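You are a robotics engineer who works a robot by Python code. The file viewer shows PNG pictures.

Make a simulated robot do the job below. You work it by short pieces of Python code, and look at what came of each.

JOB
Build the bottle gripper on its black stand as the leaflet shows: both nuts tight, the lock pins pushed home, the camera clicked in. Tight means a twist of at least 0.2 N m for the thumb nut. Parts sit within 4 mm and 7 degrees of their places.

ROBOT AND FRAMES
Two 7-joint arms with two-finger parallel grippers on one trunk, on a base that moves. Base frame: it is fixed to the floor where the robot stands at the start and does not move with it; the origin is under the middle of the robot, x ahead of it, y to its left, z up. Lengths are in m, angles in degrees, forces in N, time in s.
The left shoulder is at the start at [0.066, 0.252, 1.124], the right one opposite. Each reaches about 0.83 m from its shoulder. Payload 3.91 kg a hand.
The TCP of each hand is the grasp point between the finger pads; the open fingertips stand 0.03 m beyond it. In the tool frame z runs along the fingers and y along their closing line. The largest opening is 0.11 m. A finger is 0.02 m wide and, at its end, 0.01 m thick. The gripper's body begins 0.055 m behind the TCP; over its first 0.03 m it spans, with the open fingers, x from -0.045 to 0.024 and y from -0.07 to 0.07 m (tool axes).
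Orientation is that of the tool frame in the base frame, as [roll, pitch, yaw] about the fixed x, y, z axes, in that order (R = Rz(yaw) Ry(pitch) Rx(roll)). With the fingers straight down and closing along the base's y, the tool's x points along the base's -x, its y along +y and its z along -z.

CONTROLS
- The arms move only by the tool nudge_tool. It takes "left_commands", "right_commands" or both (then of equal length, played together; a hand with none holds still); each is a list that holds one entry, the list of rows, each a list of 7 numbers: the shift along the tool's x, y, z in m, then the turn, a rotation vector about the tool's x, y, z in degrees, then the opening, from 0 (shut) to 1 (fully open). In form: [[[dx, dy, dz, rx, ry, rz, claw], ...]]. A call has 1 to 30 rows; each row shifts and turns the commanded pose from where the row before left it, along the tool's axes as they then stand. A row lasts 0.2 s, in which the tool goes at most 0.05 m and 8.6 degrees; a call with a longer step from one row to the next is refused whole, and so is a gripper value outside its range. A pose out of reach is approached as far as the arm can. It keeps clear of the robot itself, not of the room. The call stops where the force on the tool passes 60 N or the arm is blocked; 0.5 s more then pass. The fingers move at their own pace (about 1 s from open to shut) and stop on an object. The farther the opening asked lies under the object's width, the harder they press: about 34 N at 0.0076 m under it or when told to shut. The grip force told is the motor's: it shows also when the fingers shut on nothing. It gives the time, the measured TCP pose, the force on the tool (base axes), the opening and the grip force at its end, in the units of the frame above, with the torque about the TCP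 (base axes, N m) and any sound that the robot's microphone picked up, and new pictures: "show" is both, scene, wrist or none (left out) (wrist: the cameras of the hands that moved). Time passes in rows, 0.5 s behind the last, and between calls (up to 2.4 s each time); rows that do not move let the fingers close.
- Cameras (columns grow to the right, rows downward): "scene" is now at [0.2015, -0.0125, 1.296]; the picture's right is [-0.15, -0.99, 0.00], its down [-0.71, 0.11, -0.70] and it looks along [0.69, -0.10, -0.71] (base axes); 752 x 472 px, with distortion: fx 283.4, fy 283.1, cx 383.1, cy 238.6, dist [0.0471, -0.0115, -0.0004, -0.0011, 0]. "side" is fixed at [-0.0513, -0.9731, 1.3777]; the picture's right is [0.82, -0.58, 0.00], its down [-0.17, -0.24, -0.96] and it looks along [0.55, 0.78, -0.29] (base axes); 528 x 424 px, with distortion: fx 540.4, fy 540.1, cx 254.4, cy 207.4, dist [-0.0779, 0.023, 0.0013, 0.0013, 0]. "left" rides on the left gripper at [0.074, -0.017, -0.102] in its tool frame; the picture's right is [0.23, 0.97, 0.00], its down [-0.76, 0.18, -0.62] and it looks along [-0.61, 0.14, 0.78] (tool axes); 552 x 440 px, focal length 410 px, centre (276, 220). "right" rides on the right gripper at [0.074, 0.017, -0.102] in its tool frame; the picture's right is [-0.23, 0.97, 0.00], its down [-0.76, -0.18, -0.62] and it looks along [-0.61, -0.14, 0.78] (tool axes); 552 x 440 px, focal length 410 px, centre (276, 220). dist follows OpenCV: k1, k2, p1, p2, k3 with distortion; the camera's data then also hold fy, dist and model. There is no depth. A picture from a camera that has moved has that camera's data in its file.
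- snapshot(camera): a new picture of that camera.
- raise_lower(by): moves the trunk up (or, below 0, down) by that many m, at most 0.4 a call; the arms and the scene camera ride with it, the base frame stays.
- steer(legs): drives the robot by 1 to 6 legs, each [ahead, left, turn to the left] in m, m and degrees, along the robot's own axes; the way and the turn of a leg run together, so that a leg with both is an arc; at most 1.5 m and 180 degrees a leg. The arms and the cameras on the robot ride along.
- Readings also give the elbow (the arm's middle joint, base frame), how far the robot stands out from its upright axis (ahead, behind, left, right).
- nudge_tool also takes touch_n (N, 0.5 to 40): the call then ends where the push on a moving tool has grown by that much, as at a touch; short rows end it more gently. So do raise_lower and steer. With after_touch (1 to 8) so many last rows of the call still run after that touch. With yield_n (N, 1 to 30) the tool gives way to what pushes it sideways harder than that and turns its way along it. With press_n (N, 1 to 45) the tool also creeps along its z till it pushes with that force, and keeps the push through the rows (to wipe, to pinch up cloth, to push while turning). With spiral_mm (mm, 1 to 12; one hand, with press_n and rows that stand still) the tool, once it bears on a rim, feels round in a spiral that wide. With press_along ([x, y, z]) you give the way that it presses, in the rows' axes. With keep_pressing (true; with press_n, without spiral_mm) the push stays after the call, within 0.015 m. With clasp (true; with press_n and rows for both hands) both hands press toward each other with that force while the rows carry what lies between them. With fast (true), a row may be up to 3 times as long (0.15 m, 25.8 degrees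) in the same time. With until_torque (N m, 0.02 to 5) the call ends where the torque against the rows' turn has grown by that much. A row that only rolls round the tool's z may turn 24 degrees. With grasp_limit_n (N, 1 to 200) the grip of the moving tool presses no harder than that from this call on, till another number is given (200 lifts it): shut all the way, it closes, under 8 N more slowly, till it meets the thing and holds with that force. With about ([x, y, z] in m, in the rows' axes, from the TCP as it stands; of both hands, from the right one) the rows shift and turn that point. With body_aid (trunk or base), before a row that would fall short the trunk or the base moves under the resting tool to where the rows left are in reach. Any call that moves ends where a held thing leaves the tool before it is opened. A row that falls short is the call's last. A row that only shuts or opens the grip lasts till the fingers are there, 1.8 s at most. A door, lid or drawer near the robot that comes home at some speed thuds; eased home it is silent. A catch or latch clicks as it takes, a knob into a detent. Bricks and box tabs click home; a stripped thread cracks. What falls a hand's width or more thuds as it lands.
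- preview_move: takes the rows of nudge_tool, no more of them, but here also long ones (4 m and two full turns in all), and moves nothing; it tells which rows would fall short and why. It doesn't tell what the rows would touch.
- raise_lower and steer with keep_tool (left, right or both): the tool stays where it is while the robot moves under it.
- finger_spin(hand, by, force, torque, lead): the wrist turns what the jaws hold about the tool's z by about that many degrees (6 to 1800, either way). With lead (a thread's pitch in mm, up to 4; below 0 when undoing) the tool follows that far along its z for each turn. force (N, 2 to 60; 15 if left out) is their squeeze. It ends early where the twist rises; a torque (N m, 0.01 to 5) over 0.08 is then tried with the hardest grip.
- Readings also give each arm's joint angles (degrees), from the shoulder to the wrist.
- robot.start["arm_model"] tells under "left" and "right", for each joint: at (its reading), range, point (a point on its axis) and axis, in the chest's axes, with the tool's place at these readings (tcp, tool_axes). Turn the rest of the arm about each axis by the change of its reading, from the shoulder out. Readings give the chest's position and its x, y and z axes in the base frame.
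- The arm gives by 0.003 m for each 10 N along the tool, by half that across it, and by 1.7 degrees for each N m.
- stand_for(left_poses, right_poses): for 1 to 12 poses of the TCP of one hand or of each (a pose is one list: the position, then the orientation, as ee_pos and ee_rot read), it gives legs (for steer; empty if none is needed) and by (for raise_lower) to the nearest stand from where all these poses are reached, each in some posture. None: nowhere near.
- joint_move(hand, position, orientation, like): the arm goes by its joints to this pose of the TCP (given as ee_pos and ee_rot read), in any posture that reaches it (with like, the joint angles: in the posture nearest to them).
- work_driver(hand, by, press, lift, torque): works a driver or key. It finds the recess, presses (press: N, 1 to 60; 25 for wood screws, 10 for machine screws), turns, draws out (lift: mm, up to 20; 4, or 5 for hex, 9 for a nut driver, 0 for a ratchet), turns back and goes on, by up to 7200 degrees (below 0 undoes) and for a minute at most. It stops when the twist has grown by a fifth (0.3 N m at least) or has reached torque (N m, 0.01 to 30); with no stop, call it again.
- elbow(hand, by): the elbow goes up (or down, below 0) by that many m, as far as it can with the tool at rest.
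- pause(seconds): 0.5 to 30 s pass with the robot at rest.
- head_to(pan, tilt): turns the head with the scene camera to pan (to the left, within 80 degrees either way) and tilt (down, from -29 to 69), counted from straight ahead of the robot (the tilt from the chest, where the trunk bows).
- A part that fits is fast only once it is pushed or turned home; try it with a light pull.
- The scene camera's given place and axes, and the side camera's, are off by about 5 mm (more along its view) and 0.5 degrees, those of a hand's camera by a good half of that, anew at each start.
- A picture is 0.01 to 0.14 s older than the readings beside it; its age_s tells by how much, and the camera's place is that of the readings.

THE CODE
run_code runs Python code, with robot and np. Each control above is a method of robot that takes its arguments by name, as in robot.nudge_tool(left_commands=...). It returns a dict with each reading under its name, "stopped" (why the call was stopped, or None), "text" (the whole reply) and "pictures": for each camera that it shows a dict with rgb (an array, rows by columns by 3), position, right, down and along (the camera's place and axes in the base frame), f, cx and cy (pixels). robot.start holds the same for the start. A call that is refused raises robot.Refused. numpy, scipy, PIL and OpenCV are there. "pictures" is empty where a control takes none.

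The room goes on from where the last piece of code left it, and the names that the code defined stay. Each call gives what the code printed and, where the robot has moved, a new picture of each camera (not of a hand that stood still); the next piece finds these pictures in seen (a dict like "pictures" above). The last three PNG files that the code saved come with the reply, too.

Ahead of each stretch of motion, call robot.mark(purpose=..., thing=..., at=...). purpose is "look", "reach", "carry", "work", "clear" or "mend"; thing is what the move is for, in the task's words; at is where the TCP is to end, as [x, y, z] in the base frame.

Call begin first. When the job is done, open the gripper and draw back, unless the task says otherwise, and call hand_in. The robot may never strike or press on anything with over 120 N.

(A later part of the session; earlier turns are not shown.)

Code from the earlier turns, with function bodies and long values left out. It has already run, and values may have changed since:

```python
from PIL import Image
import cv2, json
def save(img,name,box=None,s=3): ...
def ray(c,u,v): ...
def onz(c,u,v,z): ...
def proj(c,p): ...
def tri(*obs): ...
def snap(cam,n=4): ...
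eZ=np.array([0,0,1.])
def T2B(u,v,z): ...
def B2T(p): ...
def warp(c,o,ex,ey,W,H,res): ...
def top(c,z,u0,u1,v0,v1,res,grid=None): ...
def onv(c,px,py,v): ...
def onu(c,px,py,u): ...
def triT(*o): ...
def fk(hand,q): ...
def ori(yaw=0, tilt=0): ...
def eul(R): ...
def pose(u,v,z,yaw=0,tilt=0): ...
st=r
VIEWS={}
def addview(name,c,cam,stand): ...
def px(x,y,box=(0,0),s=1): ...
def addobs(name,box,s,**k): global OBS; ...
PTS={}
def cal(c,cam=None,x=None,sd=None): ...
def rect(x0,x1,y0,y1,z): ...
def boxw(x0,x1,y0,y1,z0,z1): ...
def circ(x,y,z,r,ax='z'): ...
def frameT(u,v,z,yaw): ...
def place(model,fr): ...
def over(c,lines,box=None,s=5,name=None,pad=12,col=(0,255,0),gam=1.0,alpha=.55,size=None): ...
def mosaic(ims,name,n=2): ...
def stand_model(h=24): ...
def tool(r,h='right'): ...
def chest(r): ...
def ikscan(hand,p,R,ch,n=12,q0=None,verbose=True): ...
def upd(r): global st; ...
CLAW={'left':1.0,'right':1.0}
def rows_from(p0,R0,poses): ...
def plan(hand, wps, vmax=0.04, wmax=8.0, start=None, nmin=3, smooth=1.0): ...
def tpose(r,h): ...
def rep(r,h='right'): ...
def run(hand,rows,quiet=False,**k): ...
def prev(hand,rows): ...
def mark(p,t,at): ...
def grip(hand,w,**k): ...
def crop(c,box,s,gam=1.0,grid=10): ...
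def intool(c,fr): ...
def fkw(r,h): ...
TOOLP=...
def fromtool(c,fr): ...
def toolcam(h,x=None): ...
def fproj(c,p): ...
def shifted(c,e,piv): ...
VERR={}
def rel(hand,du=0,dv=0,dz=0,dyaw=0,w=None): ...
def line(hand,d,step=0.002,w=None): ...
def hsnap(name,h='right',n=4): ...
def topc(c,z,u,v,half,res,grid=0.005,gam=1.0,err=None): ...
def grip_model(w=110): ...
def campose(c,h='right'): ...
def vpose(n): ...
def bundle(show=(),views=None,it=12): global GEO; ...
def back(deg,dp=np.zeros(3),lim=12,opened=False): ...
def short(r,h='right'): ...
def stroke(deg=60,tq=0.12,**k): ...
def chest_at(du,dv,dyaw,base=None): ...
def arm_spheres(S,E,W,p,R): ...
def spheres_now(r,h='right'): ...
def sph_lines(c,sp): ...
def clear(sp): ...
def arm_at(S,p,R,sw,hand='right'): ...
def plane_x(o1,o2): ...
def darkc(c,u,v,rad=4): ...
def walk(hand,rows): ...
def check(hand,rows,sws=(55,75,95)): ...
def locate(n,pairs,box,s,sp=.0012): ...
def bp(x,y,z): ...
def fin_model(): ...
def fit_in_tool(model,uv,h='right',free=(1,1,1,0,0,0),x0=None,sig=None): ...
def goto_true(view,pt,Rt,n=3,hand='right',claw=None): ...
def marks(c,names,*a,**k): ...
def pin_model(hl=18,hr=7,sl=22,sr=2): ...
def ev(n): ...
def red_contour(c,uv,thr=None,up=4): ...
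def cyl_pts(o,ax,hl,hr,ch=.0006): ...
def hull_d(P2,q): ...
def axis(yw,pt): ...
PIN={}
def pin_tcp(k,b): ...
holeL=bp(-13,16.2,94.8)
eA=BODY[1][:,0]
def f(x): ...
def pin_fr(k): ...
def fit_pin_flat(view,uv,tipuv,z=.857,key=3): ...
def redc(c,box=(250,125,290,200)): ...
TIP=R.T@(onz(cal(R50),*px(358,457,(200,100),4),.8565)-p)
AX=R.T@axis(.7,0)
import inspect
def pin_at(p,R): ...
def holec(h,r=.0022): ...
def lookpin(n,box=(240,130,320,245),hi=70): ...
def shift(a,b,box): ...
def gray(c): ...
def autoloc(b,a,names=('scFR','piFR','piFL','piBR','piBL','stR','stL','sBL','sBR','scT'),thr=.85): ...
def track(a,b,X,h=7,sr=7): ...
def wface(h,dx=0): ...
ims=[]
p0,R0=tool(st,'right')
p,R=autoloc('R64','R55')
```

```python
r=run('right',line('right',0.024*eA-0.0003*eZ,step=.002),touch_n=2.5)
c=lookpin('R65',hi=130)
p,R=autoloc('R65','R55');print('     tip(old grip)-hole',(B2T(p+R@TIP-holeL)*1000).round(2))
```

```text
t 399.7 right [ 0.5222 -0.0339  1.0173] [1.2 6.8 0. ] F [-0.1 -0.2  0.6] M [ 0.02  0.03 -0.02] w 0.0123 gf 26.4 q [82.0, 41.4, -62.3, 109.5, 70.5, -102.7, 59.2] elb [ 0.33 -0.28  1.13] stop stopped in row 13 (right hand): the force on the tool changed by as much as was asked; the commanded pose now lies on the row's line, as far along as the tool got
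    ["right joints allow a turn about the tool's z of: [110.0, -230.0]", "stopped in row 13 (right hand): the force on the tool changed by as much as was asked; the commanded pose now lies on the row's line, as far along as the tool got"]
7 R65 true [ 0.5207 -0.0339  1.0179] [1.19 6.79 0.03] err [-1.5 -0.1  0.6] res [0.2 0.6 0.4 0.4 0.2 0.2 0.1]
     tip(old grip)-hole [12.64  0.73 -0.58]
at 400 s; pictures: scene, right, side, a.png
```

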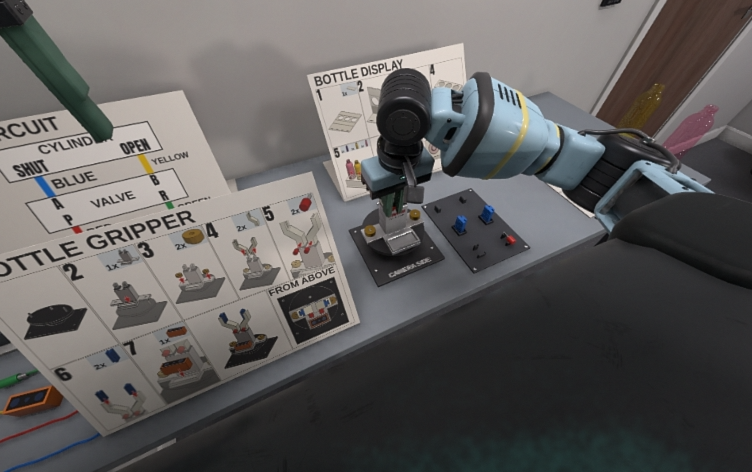

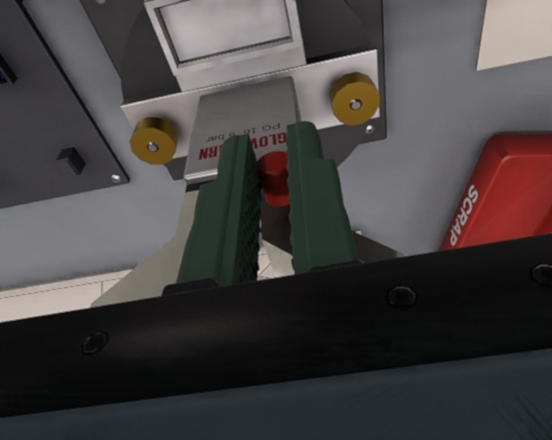

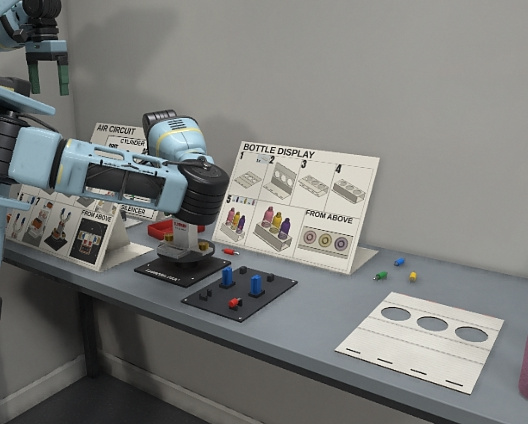

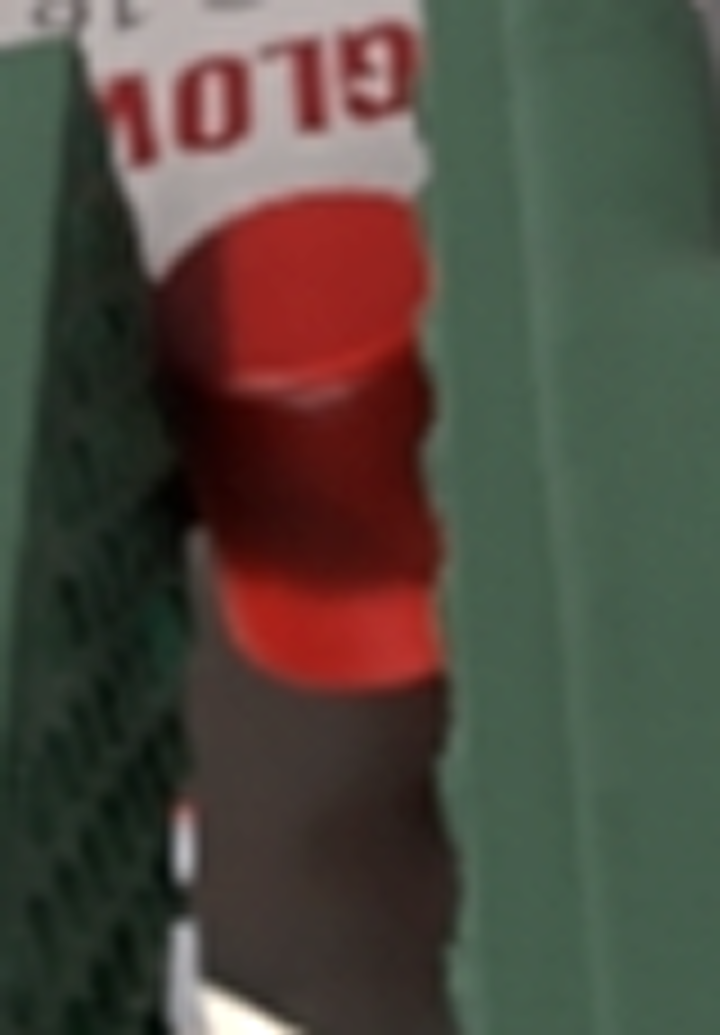

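```python
Z=[[0,0,0,0,0,0,CLAW['right']]]
r=run('right',line('right',0.014*eA,step=.002)+Z)
c=lookpin('R66',hi=130);p,R=autoloc('R66','R55');print('     tip(old grip)-hole',(B2T(p+R@TIP-holeL)*1000).round(2))
d=tool(st,'right')[1].T@eA
rows=[[-x for x in row[:6]]+[row[6]] for row in [[float(x) for x in TOOLP['R65'][1].T@eA*0.0151/7]+[0,0,0,CLAW['right']]]*7]
r=run('right',rows+Z*4)
c=lookpin('R67',hi=130);p,R=autoloc('R67','R55');print('     tip(old grip)-hole',(B2T(p+R@TIP-holeL)*1000).round(2))
```

```text
t 401.5 right [ 0.5244 -0.0331  1.0184] [1.6 6.  0.2] F [-27.3  -3.2   2.1] M [0.12 0.07 0.04] w 0.0124 gf 26.7 q [82.3, 40.6, -62.4, 107.4, 71.0, -102.8, 57.6] elb [ 0.34 -0.28  1.13] stop None
    ["right joints allow a turn about the tool's z of: [120.0, -230.0]"]
7 R66 true [ 0.5233 -0.0342  1.0187] [1.64 6.01 0.19] err [-1.  -1.1  0.3] res [0.1 0.6 0.3 0.3 0.1 0.3 0.1]
     tip(old grip)-hole [14.96  0.81 -0.27]
t 403.7 right [ 0.5209 -0.0348  1.0173] [1.2 6.7 0.1] F [-0.1  0.1 -0.1] M [ 0.    0.01 -0.01] w 0.0123 gf 26.7 q [81.8, 41.5, -62.0, 109.8, 70.5, -102.8, 59.3] elb [ 0.33 -0.28  1.13] stop None
    ['left_mean force: [-0.08, 0.22, 0.03]', 'right_mean force: [-0.01, 0.22, 0.13]', "right joints allow a turn about the tool's z of: [110.0, -230.0]"]
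7 R67 true [ 0.5196 -0.0342  1.0182] [1.21 6.73 0.12] err [-1.3  0.5  0.9] res [0.2 0.7 0.3 0.2 0.4 0.2 0.1]
     tip(old grip)-hole [11.52  0.49 -0.31]
at 404 s; pictures: scene, side, a.png
```

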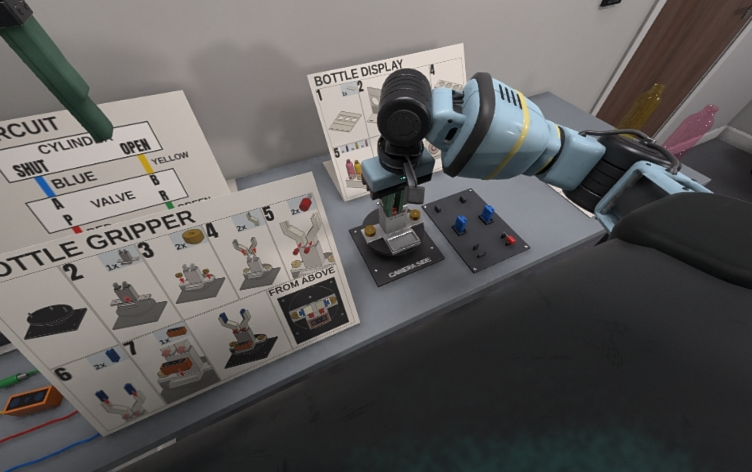

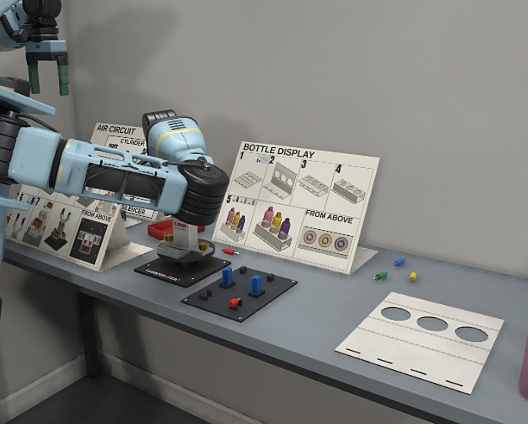

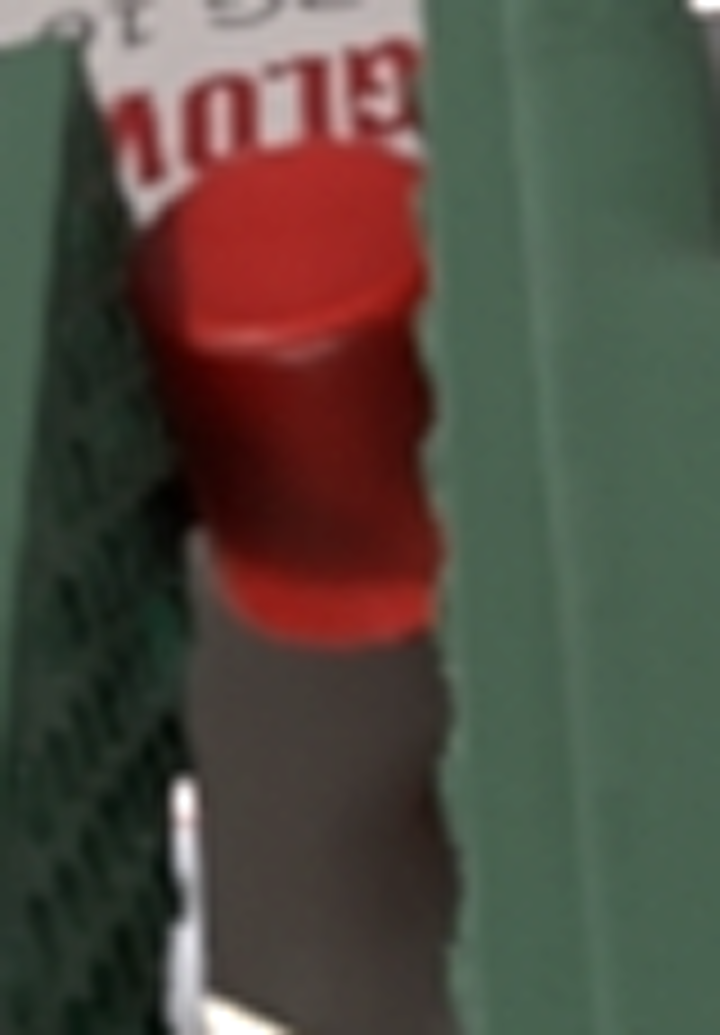

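```python
print('pin R66->R67',shift('R66','R67',(260,150,284,175)))
r=grip('right',0.019,quiet=True)
r=run('right',line('right',-0.003*eA,step=.003),quiet=True)
r=grip('right',0,quiet=True)
r=run('right',line('right',0.012*eA,step=.0012),touch_n=12)
c=lookpin('R68',hi=130);p,R=autoloc('R68','R55');print('     tip(old grip)-hole',(B2T(p+R@TIP-holeL)*1000).round(2))
```

```text
pin R66->R67 [-0.31 -0.76]
t 408.2 right [ 0.5214 -0.0338  1.0179] [1.3 6.  0.2] F [-4.5 -1.2  0.5] M [-0.03  0.11 -0.04] w 0.0122 gf 26.1 q [81.9, 41.1, -61.9, 108.8, 70.9, -103.2, 58.7] elb [ 0.33 -0.28  1.13] stop stopped in row 9 (right hand): the force on the tool changed by as much as was asked; the commanded pose now lies on the row's line, as far along as the tool got
    ["right joints allow a turn about the tool's z of: [110.0, -230.0]", "stopped in row 9 (right hand): the force on the tool changed by as much as was asked; the commanded pose now lies on the row's line, as far along as the tool got"]
7 R68 true [ 0.5208 -0.0338  1.0186] [1.33 6.03 0.2 ] err [-0.6 -0.   0.7] res [0.1 0.5 0.2 0.2 0.2 0.3 0.1]
     tip(old grip)-hole [12.44  0.99 -0.34]
at 408 s; pictures: scene, side, a.png
```

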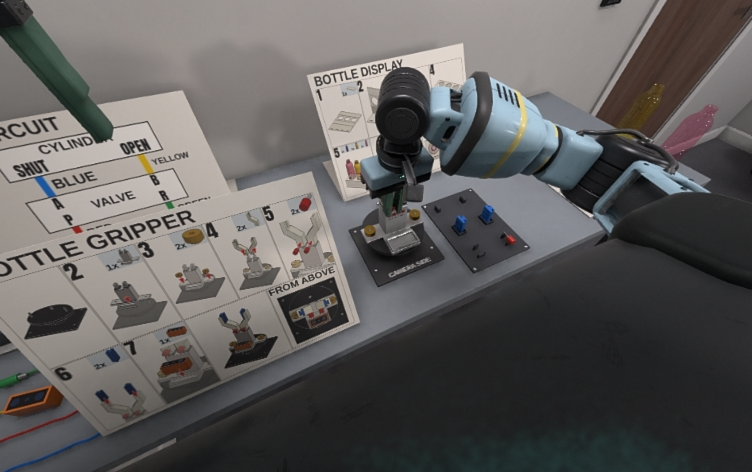

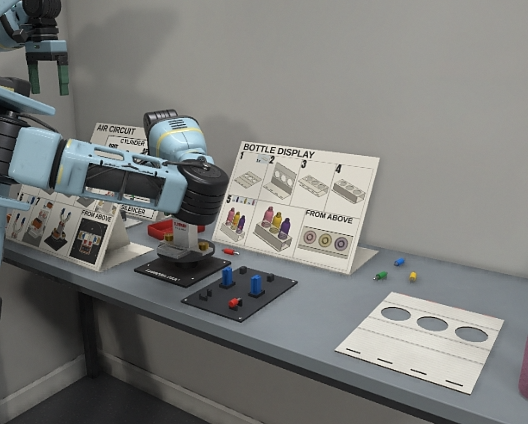

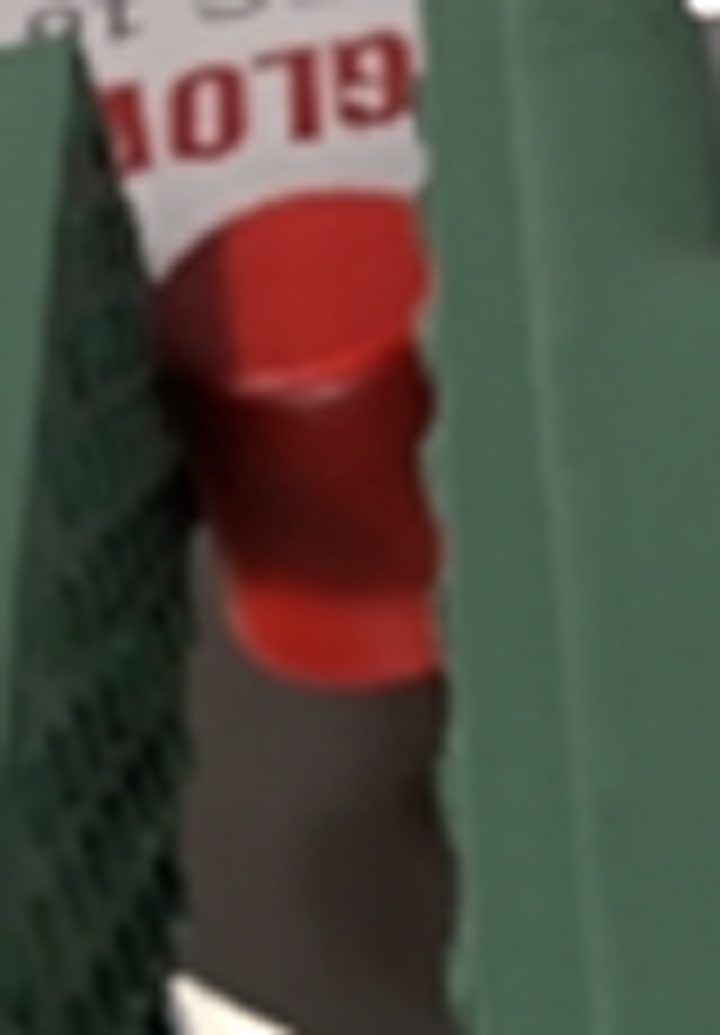

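```python
import re
def mf(r,h='right'):
    m=re.search(h+r'_mean force: (\[.*?\])',r['text']);return B2T(np.array(eval(m.group(1))))
Z=[[0,0,0,0,0,0,CLAW['right']]]
for i,dd in enumerate((.0014,.0007,.0007)):
    r=run('right',line('right',-dd*eA,step=.002)+Z*4,quiet=True);F=mf(r)
    n='R69%d'%i;c=hsnap(n);p,R=autoloc(n,'R55');print('   F',F.round(2),'tip',(B2T(p+R@TIP-holeL)*1000).round(2))
    if F[0]>1.0: break
```

```text
7 R690 true [ 0.5208 -0.0334  1.0188] [ 0.88  6.24 -0.05] err [-0.6  0.2  0.6] res [0.2 0.6 0.3 0.3 0.3 0.6 0.3]
   F [-2.41  1.01 -0.13] tip [12.54  1.02  0.04]
7 R691 true [ 0.5204 -0.0336  1.0186] [0.79 6.6  0.  ] err [-0.8  0.   0.5] res [0.2 0.6 0.4 0.2 0.1 0.5 0.2]
   F [-0.53  0.38  0.02] tip [12.33  0.8  -0.06]
8 R692 true [ 0.5193 -0.0342  1.0185] [0.8  6.6  0.04] err [-0.8  1.6  0.2] res [0.3 0.  0.8 0.3 0.2 0.2 0.2 0.2]
   F [ 0.08  0.51 -0.29] tip [11.14  0.21 -0.09]
at 411 s; pictures: scene, side
```

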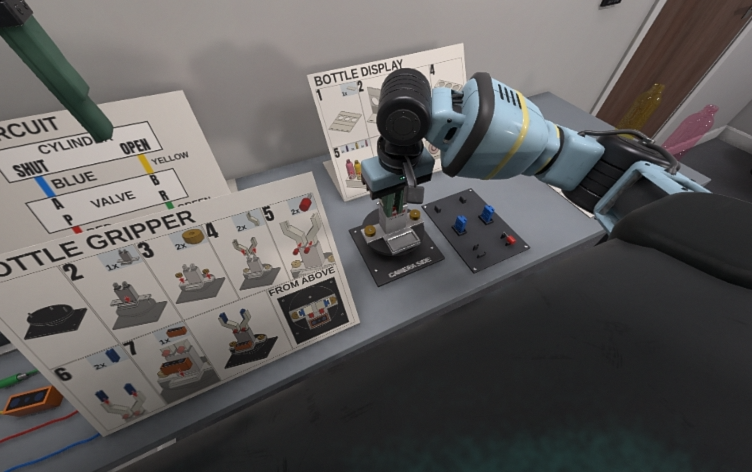

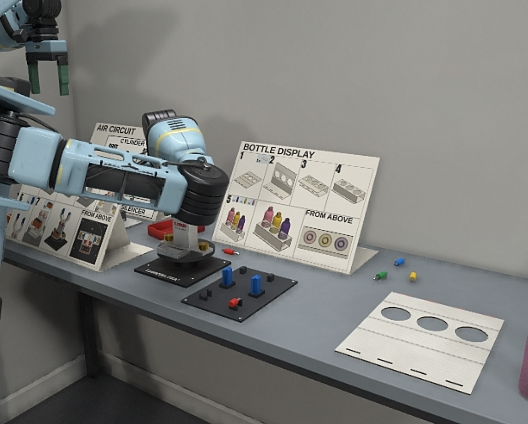

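```python
r=run('right',line('right',-0.024*eA,step=.004),quiet=True)
c=hsnap('R70');p,R=autoloc('R70','R55');e=B2T(p+R@TIP-holeL)*1000;print('   tip',e.round(2))
cor=T2B(0,(0.35-e[1])/1000,(-0.55-e[2])/1000)
rows=line('right',cor+0.004*eA,step=.003)+line('right',0.029*eA,step=.002)
r=run('right',rows,touch_n=14)
c=lookpin('R71',hi=130);p,R=autoloc('R71','R55');print('   tip',(B2T(p+R@TIP-holeL)*1000).round(2),'pin',shift('R68','R71',(262,155,284,180)))
```

```text
10 R70 true [ 0.495  -0.0342  1.0189] [ 0.81  6.64 -0.01] err [-0.8 -0.6  0.8] res [0.2 0.3 0.3 0.3 0.6 0.1 0.2 0.2 0.5 0.3]
   tip [-13.08   0.27   0.35]
t 417.1 right [ 0.5222 -0.0337  1.0176] [0.9 6.2 0.2] F [-3.4 -1.3 -0.2] M [-0.04  0.09 -0.04] w 0.0122 gf 25.6 q [84.4, 42.0, -65.2, 109.0, 72.4, -101.2, 60.0] elb [ 0.34 -0.28  1.14] stop stopped in row 17 (right hand): the force on the tool changed by as much as was asked; the commanded pose now lies on the row's line, as far along as the tool got
    ["right joints allow a turn about the tool's z of: [120.0, -230.0]", "stopped in row 17 (right hand): the force on the tool changed by as much as was asked; the commanded pose now lies on the row's line, as far along as the tool got"]
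7 R71 true [ 0.5208 -0.0339  1.0185] [0.91 6.21 0.16] err [-1.5 -0.3  0.9] res [0.1 0.6 0.3 0.2 0.1 0.3 0.2]
   tip [12.47  0.63 -0.36] pin [0.17 0.06]
at 417 s; pictures: scene, side, a.png
```

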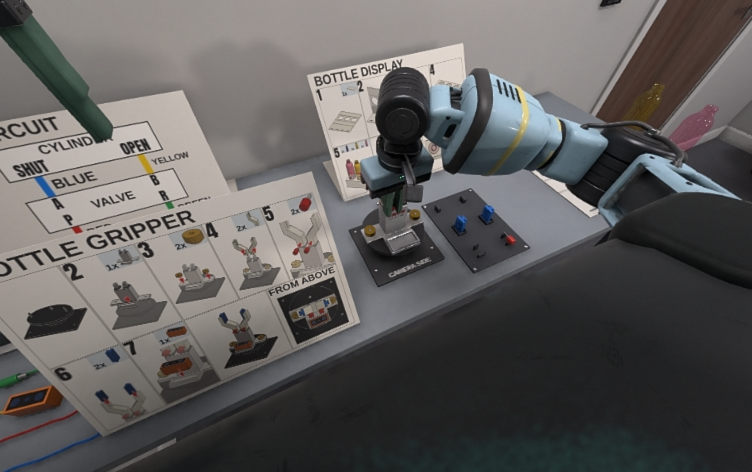

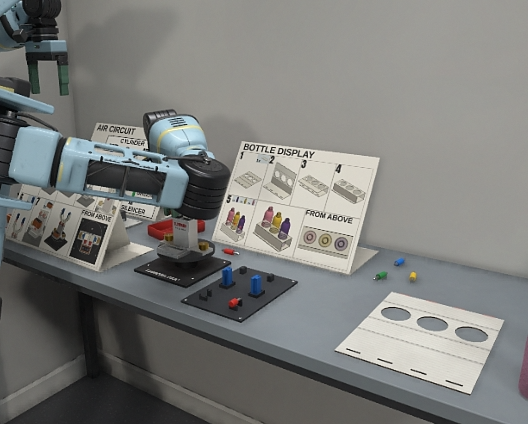

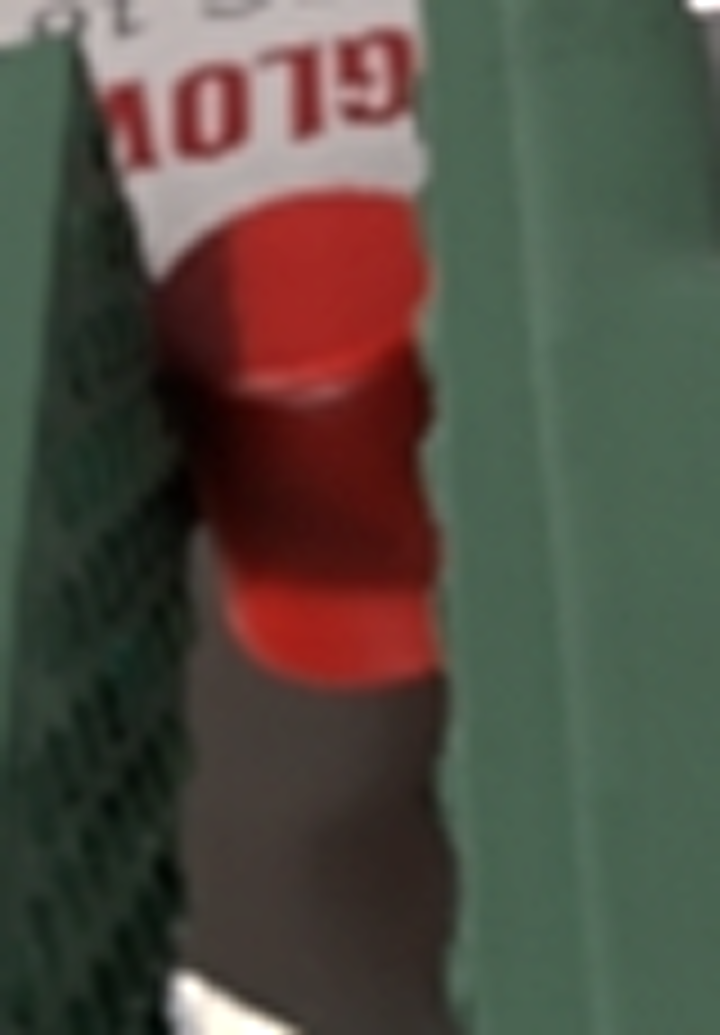

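```python
for i,dd in enumerate((.0014,.0006,.0005)):
    r=run('right',line('right',-dd*eA,step=.002)+Z*4,quiet=True);F=mf(r)
    n='R72%d'%i;c=hsnap(n);p,R=autoloc(n,'R55');e=B2T(p+R@TIP-holeL)*1000;print('   F',F.round(2),'tip',e.round(2))
    if F[0]>0.7 or e[0]<11.7: break
```

```text
6 R720 true [ 0.5205 -0.034   1.0182] [ 1.04  6.85 -0.  ] err [-1.4 -0.3  0.6] res [0.2 0.3 0.4 0.1 0.1 0.4]
   F [-1.32  0.03  0.  ] tip [12.47  0.58 -0.3 ]
7 R721 true [ 0.5202 -0.034   1.0183] [ 1.03  6.86 -0.  ] err [-1.7 -0.3  0.7] res [0.1 0.6 0.3 0.5 0.1 0.1 0.4]
   F [-0.05  0.05  0.25] tip [12.2   0.53 -0.19]
6 R722 true [ 0.5204 -0.034   1.0182] [ 1.03  6.84 -0.  ] err [-1.5 -0.4  0.6] res [0.2 0.3 0.4 0.1 0.  0.4]
   F [0.09 0.17 0.04] tip [12.37  0.55 -0.31]
at 420 s; pictures: scene, side
```

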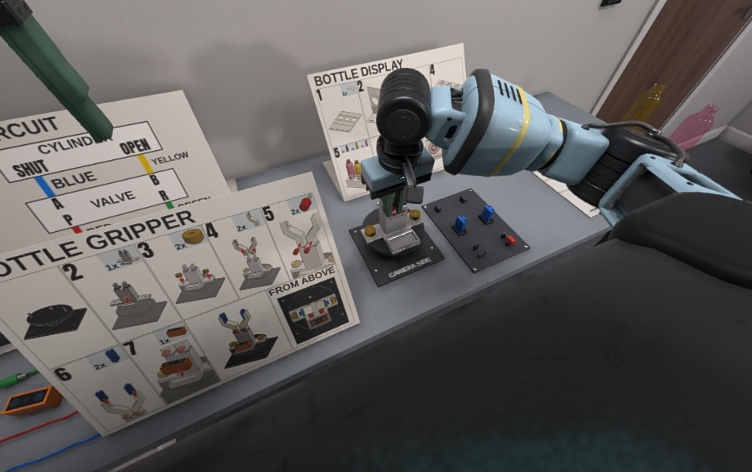

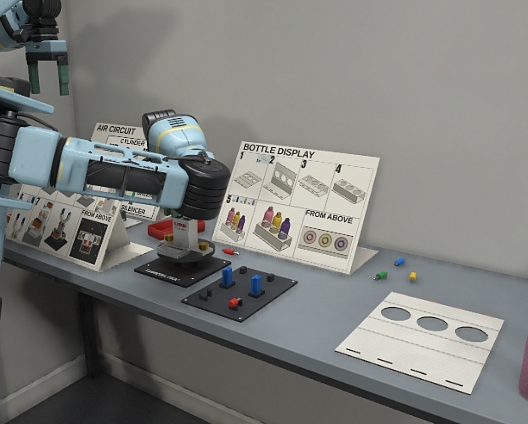

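```python
for i,dd in enumerate((.0006,.0005)):
    r=run('right',line('right',-dd*eA,step=.002)+Z*4,quiet=True);F=mf(r)
    n='R73%d'%i;c=hsnap(n);p,R=autoloc(n,'R55');e=B2T(p+R@TIP-holeL)*1000;print('   F',F.round(2),'tip',e.round(2))
    if F[0]>0.7 or e[0]<11.7: break
```

```text
7 R730 true [ 0.5193 -0.0337  1.0183] [1.04 6.86 0.01] err [-1.4  0.6  0.7] res [0.1 0.6 0.3 0.4 0.1 0.  0.4]
   F [-0.04 -0.46  0.18] tip [11.27  0.88 -0.21]
at 421 s; pictures: scene, side
```

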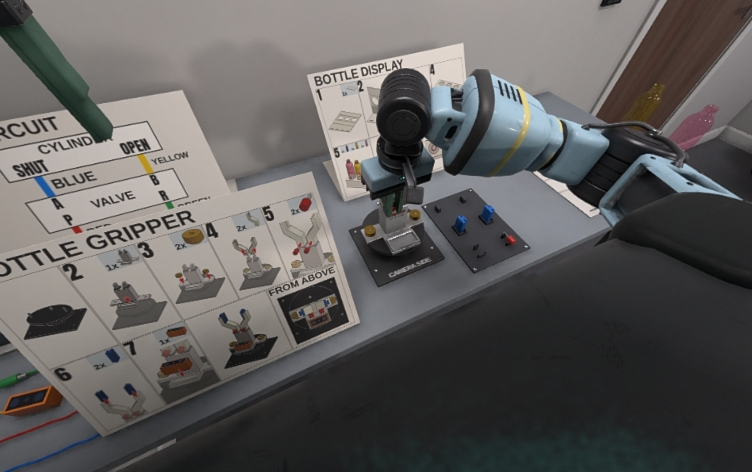

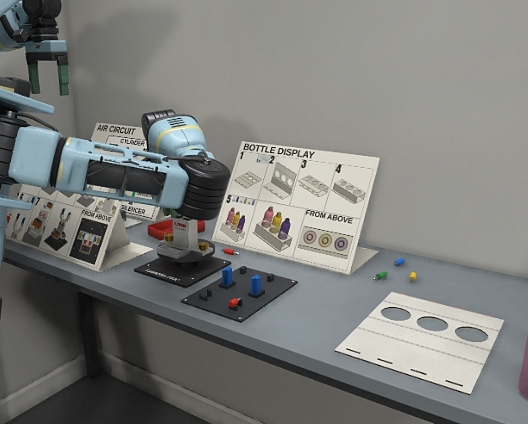

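```python
r=run('right',line('right',0.009*eA,step=.0015)+Z*2,quiet=True);print(mf(r))
r=run('right',line('right',-0.0068*eA,step=.0025),quiet=True);rep(r,'right')
p0,R0=tool(st,'right')
mark('clear','first lock pin',p0-0.03*eA)
r=grip('right',0.020,quiet=True,grasp_limit_n=12)
print(PIN[2])
o,Rp=pin_fr(2);a2=Rp[:,0]
RG=ori(0.8,8.0)
pg=o-0.0135*a2-RG[:,2]*0.0265
print(B2T(pg))
rows=plan('right',[(p0-0.03*eA+0.005*eZ,R0,None),(T2B(.43,-.22,.99),RG,None),(pg+0.03*eZ,RG,0.020)],vmax=.03)
print(len(rows));check('right',rows);prev('right',rows)
```

```text
[-17.8761  -0.3779   1.2   ]
t 424.0 right [ 0.5223 -0.0337  1.0177] [ 0.9  6.5 -0.1] F [-4.5 -1.6 -0.1] M [-0.04  0.11 -0.02] w 0.0122 gf 25.7 q [84.3, 42.0, -65.1, 109.3, 72.0, -101.3, 60.1] elb [ 0.34 -0.29  1.14] stop None
    ["right joints allow a turn about the tool's z of: [110.0, -230.0]"]
[ 432.6857 -291.7383  871.9717    0.7898    0.0487   16.4304    6.6052]
[ 0.4155 -0.292   0.8982]
13
13 every row is in reach
at 425 s; pictures: scene, right, side
```

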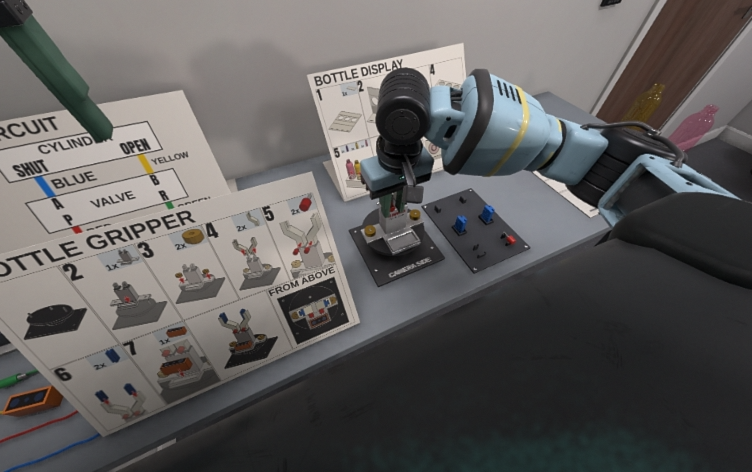

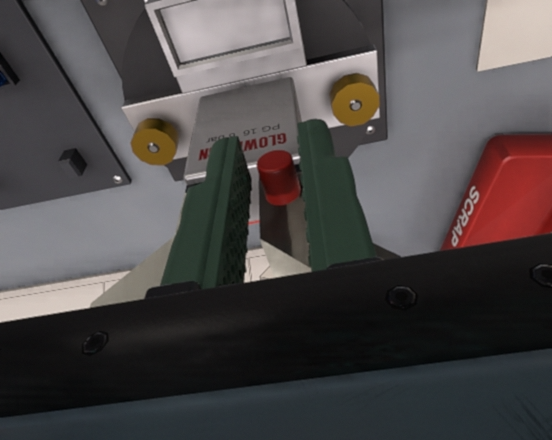

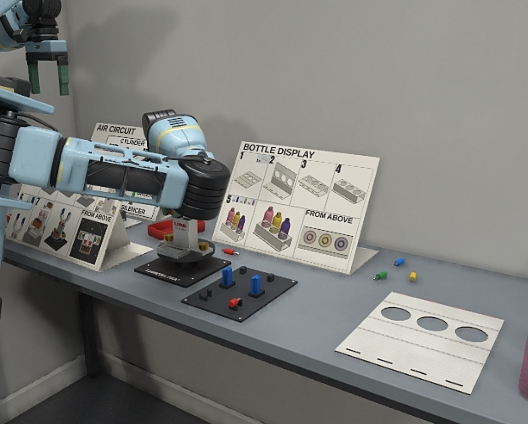

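```python
c=hsnap('R74');autoloc('R74','R55')
print(check('right',rows))
p0,R0=tool(st,'right')
mark('reach','second lock pin',pg)
rows=plan('right',[(p0-0.032*eA+0.003*eZ,R0,None),(T2B(.45,-.21,.985),RG,None)],vmax=.03,smooth=.6)
print([B2T(p).round(3) for p,R in walk('right',rows)][:4])
r=run('right',rows);c=hsnap('R75')
r=run('right',plan('right',[(pg+0.028*eZ,RG,0.020)],vmax=.03));c=hsnap('R76')
save(VIEWS['R75'],'a.png',2) if 's' in inspect.signature(save).parameters else save(VIEWS['R75'],'a.png')
over(c,place(pin_model(16,7,18),pin_fr(2)),box=(170,90,390,290),s=5,name='b.png',gam=.7)
print(sorted(PTS))
```

```text
6 R74 true [ 0.5207 -0.0336  1.0182] [ 0.94  6.51 -0.1 ] err [-0.5 -0.   1. ] res [0.3 0.3 0.1 0.2 0.3 0.1]
{'grip': 0.066, 'disp': 0.249, 'air': 0.376, 'wall': 0.408}
[array([ 0.512, -0.034,  1.018]), array([ 0.497, -0.037,  1.019]), array([ 0.485, -0.055,  1.016]), array([ 0.479, -0.081,  1.011])]
t 427.3 right [ 0.4507 -0.2111  0.9846] [1.  7.8 0.1] F [ 0.3 -0.6  0.5] M [ 0.01 -0.    0.  ] w 0.0202 gf 0.0 q [70.3, 75.7, -59.1, 121.0, 75.6, -85.0, 42.2] elb [ 0.18 -0.4   1.17] stop None
    ["right joints allow a turn about the tool's z of: [130.0, -210.0]"]
t 428.9 right [ 0.4172 -0.292   0.9254] [ 1.1  8.4 -0. ] F [ 1.2 -0.5  0.5] M [0.   0.03 0.  ] w 0.0202 gf 0.0 q [60.1, 87.9, -63.2, 117.2, 75.0, -66.6, 31.1] elb [ 0.12 -0.41  1.2 ] stop None
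    ["right joints allow a turn about the tool's z of: [140.0, -200.0]"]
Traceback (most recent call last):
  File "code124", line 9, in <module>
    save(VIEWS['R75'],'a.png',2) if 's' in inspect.signature(save).parameters else save(VIEWS['R75'],'a.png')
    ~~~~^^^^^^^^^^^^^^^^^^^^^^^^
  File "code1", line 12, in save
    if box: a=a[box[1]:box[3],box[0]:box[2]]
                ~~~^^^
TypeError: 'int' object is not subscriptable
at 429 s; pictures: scene, right, side
```

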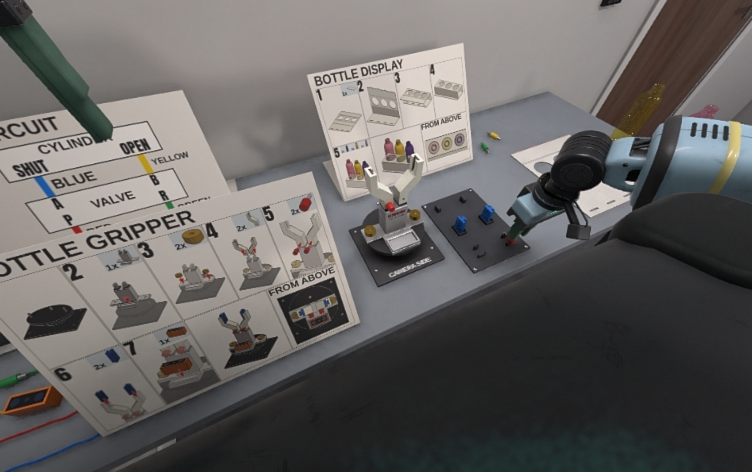

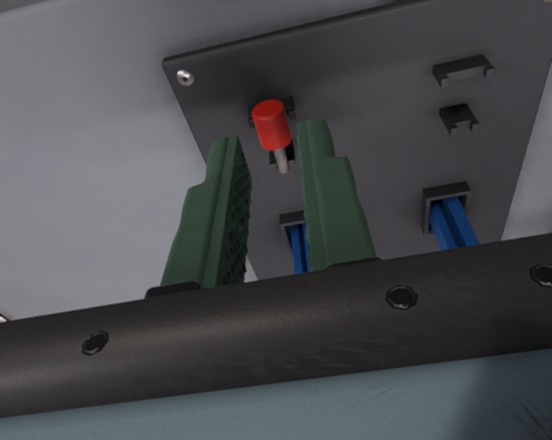

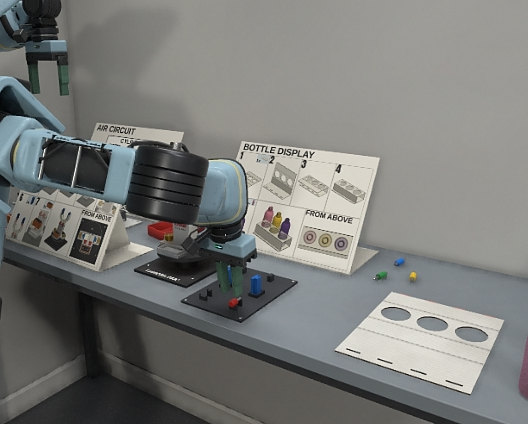

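```python
Image.fromarray(cv2.resize(np.asarray(VIEWS['R75']['rgb']).astype(np.uint8),None,fx=2.4,fy=2.4,interpolation=cv2.INTER_CUBIC)).save('a.png')
over(c,place(pin_model(16,7,18),pin_fr(2)),box=(160,50,340,200),s=7,name='b.png',gam=.7)
print({k:(B2T(v)*1000).round(1).tolist() for k,v in PTS.items()})
```

```text
{'cBL': [700.9, -529.0, 850.9], 'cBR': [704.0, -768.3, 849.7], 'cFL': [407.8, -533.0, 852.5], 'cFR': [413.0, -772.0, 850.3], 'dBL': [729.1, 9.9, 851.1], 'dBR': [731.2, -409.7, 852.2], 'dTL': [876.1, 12.6, 1113.4], 'dTR': [880.4, -408.2, 1114.4], 'f1': [589.8, -230.6, 945.7], 'f2': [590.5, -308.4, 946.1], 'gBR': [398.3, 96.9, 851.5], 'gFoot': [586.0, 96.4, 853.3], 'gTR': [545.2, 95.8, 1115.3], 'hF': [603.3, -426.4, 857.2], 'hN': [492.1, -435.2, 856.9], 'key': [592.4, -49.5, 910.1], 'n1': [544.5, -367.5, 864.4], 'n2': [876.9, 81.3, 865.3], 'sBL': [625.2, 35.2, 855.3], 'sBR': [627.8, -133.2, 855.7], 'sFL': [452.0, 32.2, 855.6], 'sFR': [454.3, -136.3, 856.2], 'tBL': [623.4, -170.1, 853.6], 'tBR': [624.7, -328.7, 853.3], 'tFL': [394.5, -173.9, 854.8], 'tFR': [396.3, -331.6, 854.2], 'flA': [619.1, -444.3, 856.6], 'flB': [479.7, -455.6, 855.8], 'flC': [477.0, -416.4, 856.3], 'flD': [615.4, -405.6, 856.3], 'stL': [551.1, 5.8, 923.7], 'stR': [552.9, -106.3, 923.2], 'jRbi': [565.6, -56.7, 982.0], 'jRbi0': [565.6, -56.6, 976.5], 'jRfi': [540.0, -57.0, 982.1], 'jRfi0': [539.8, -56.9, 976.5], 'jRfo': [540.2, -75.6, 981.9], 'pBR': [520.3, -83.8, 909.8], 'phR': [544.7, -66.2, 993.5], 'piBR': [516.8, -80.6, 909.5], 'piFR': [488.0, -80.3, 911.9], 'scBR': [615.4, -121.6, 857.4], 'scFR': [490.7, -123.8, 857.7], 'scT': [616.2, -177.6, 854.9], 'tRbi': [559.3, -62.6, 1004.4], 'tRbo': [559.4, -69.6, 1004.5], 'tRfi': [546.1, -62.7, 1004.4], 'tRfo': [546.2, -69.5, 1005.0], 'jLbi0':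 [566.5, -46.5, 991.0], 'jLbo': [564.9, -25.2, 984.3], 'jLfi': [539.6, -43.0, 982.2], 'scBL': [614.3, 24.1, 853.1], 'tLbi': [557.5, -35.2, 1000.4], 'tLbo': [558.7, -30.4, 1005.0], 'tLfi': [545.9, -37.3, 1005.0], 'tLfo': [545.8, -30.2, 1004.8], 'A0b': [602.2, -187.8, 856.0], 'A0f': [576.5, -188.4, 856.1], 'A0o': [574.8, -205.6, 858.4], 'A1b': [602.5, -189.3, 887.9], 'A1f': [576.0, -189.4, 888.2], 'A1o': [575.4, -207.5, 880.4], 'A2b': [603.1, -222.7, 914.3], 'A2f': [576.6, -222.8, 914.9], 'A3b': [602.9, -223.7, 946.8], 'A3f': [576.8, -224.3, 946.5], 'A4b': [603.0, -236.1, 946.6], 'A5b': [598.1, -231.2, 946.2], 'A5f': [581.7, -231.2, 946.6], 'A6b': [594.1, -223.7, 946.9], 'A6f': [585.5, -223.8, 947.0], 'Ah': [574.2, -196.5, 870.9], '_B0f': [577.5, -266.3, 856.0], '_B0b': [603.2, -265.7, 855.9], '_B1f': [577.1, -267.3, 888.1], '_B1b': [603.5, -267.2, 887.8], '_B3f': [577.9, -302.3, 946.4], '_B3b': [604.0, -301.6, 946.7], '_B4b': [604.1, -314.0, 946.5], 'piBL': [516.0, -20.5, 910.6], 'piFL': [487.7, -21.2, 912.3], 'e1': [423.2, -203.6, 868.0], 'e1b': [421.1, -202.2, 855.7], 'e2': [424.1, -283.7, 867.7], 'e2b': [421.9, -281.7, 856.4], 'g1': [445.1, -207.4, 871.6], 'q1t': [448.6, -211.9, 871.3], 'q2t': [449.4, -291.8, 871.6], 'scT3': [403.7, -324.2, 856.6], 'scT4': [401.7, -180.3, 856.6], '_hL': [539.3, -34.0, 993.8], '_hR': [539.7, -66.4, 993.8], 'scT2': [617.8, -322.0, 854.7]}
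at 429 s; pictures: a.png, b.png
```

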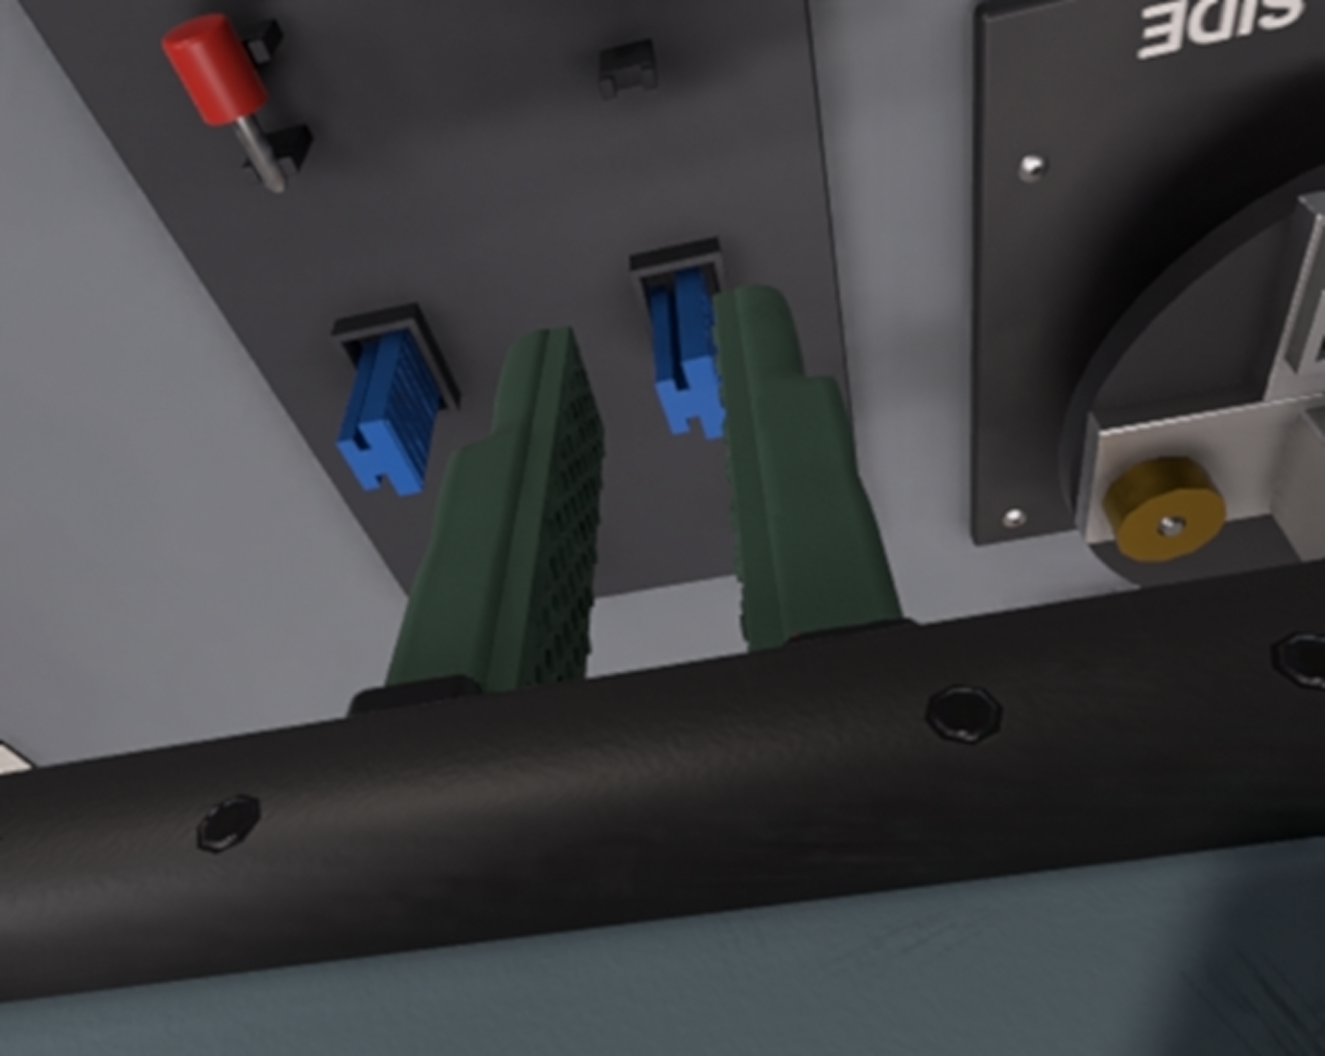

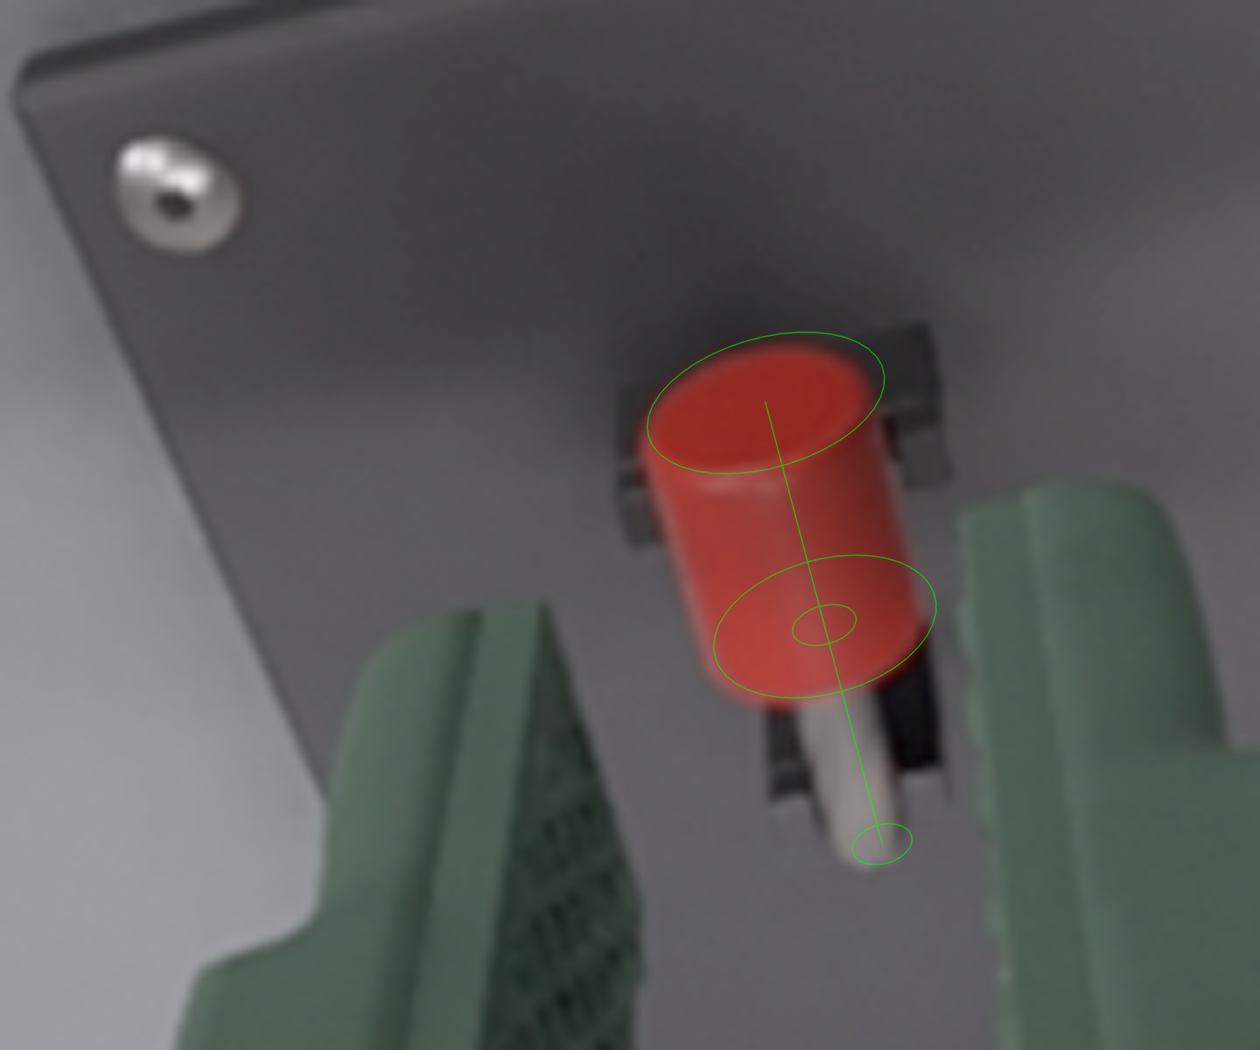

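```python
p,R=locate('R76',[(o-.016*a2,(757,413)),(o+.018*a2,(870,852)),(o,(814,636)),(PTS['scT3'],(175,200))],(160,50),7)
rows=goto_true('R76',pg+0.004*eZ,RG,n=5,claw=0.0175)
rows+=[[float(x) for x in RG.T@(-eZ)*0.001]+[0,0,0,0.0175/.11]]*7
r=run('right',rows,touch_n=2.5)
c=hsnap('R77')
over(c,place(pin_model(16,7,18),pin_fr(2)),box=(190,90,370,250),s=6,name='b.png',gam=.7)
```

```text
R76 true [ 0.4162 -0.2913  0.9257] [1.08 8.39 0.03] err [-1.   0.8  0.3] res [0.4 0.5 0.1 0.8]
t 431.9 right [ 0.4155 -0.2922  0.8978] [0.5 7.9 0.1] F [ 0.   0.3 -0.4] M [0.02 0.02 0.02] w 0.0172 gf 0.1 q [57.7, 86.1, -64.7, 115.0, 72.9, -63.9, 31.7] elb [ 0.13 -0.41  1.19] stop stopped in row 12 (right hand): the force on the tool changed by as much as was asked; the commanded pose now lies on the row's line, as far along as the tool got
    ["right joints allow a turn about the tool's z of: [140.0, -200.0]", "stopped in row 12 (right hand): the force on the tool changed by as much as was asked; the commanded pose now lies on the row's line, as far along as the tool got"]
at 432 s; pictures: scene, right, side, b.png
```

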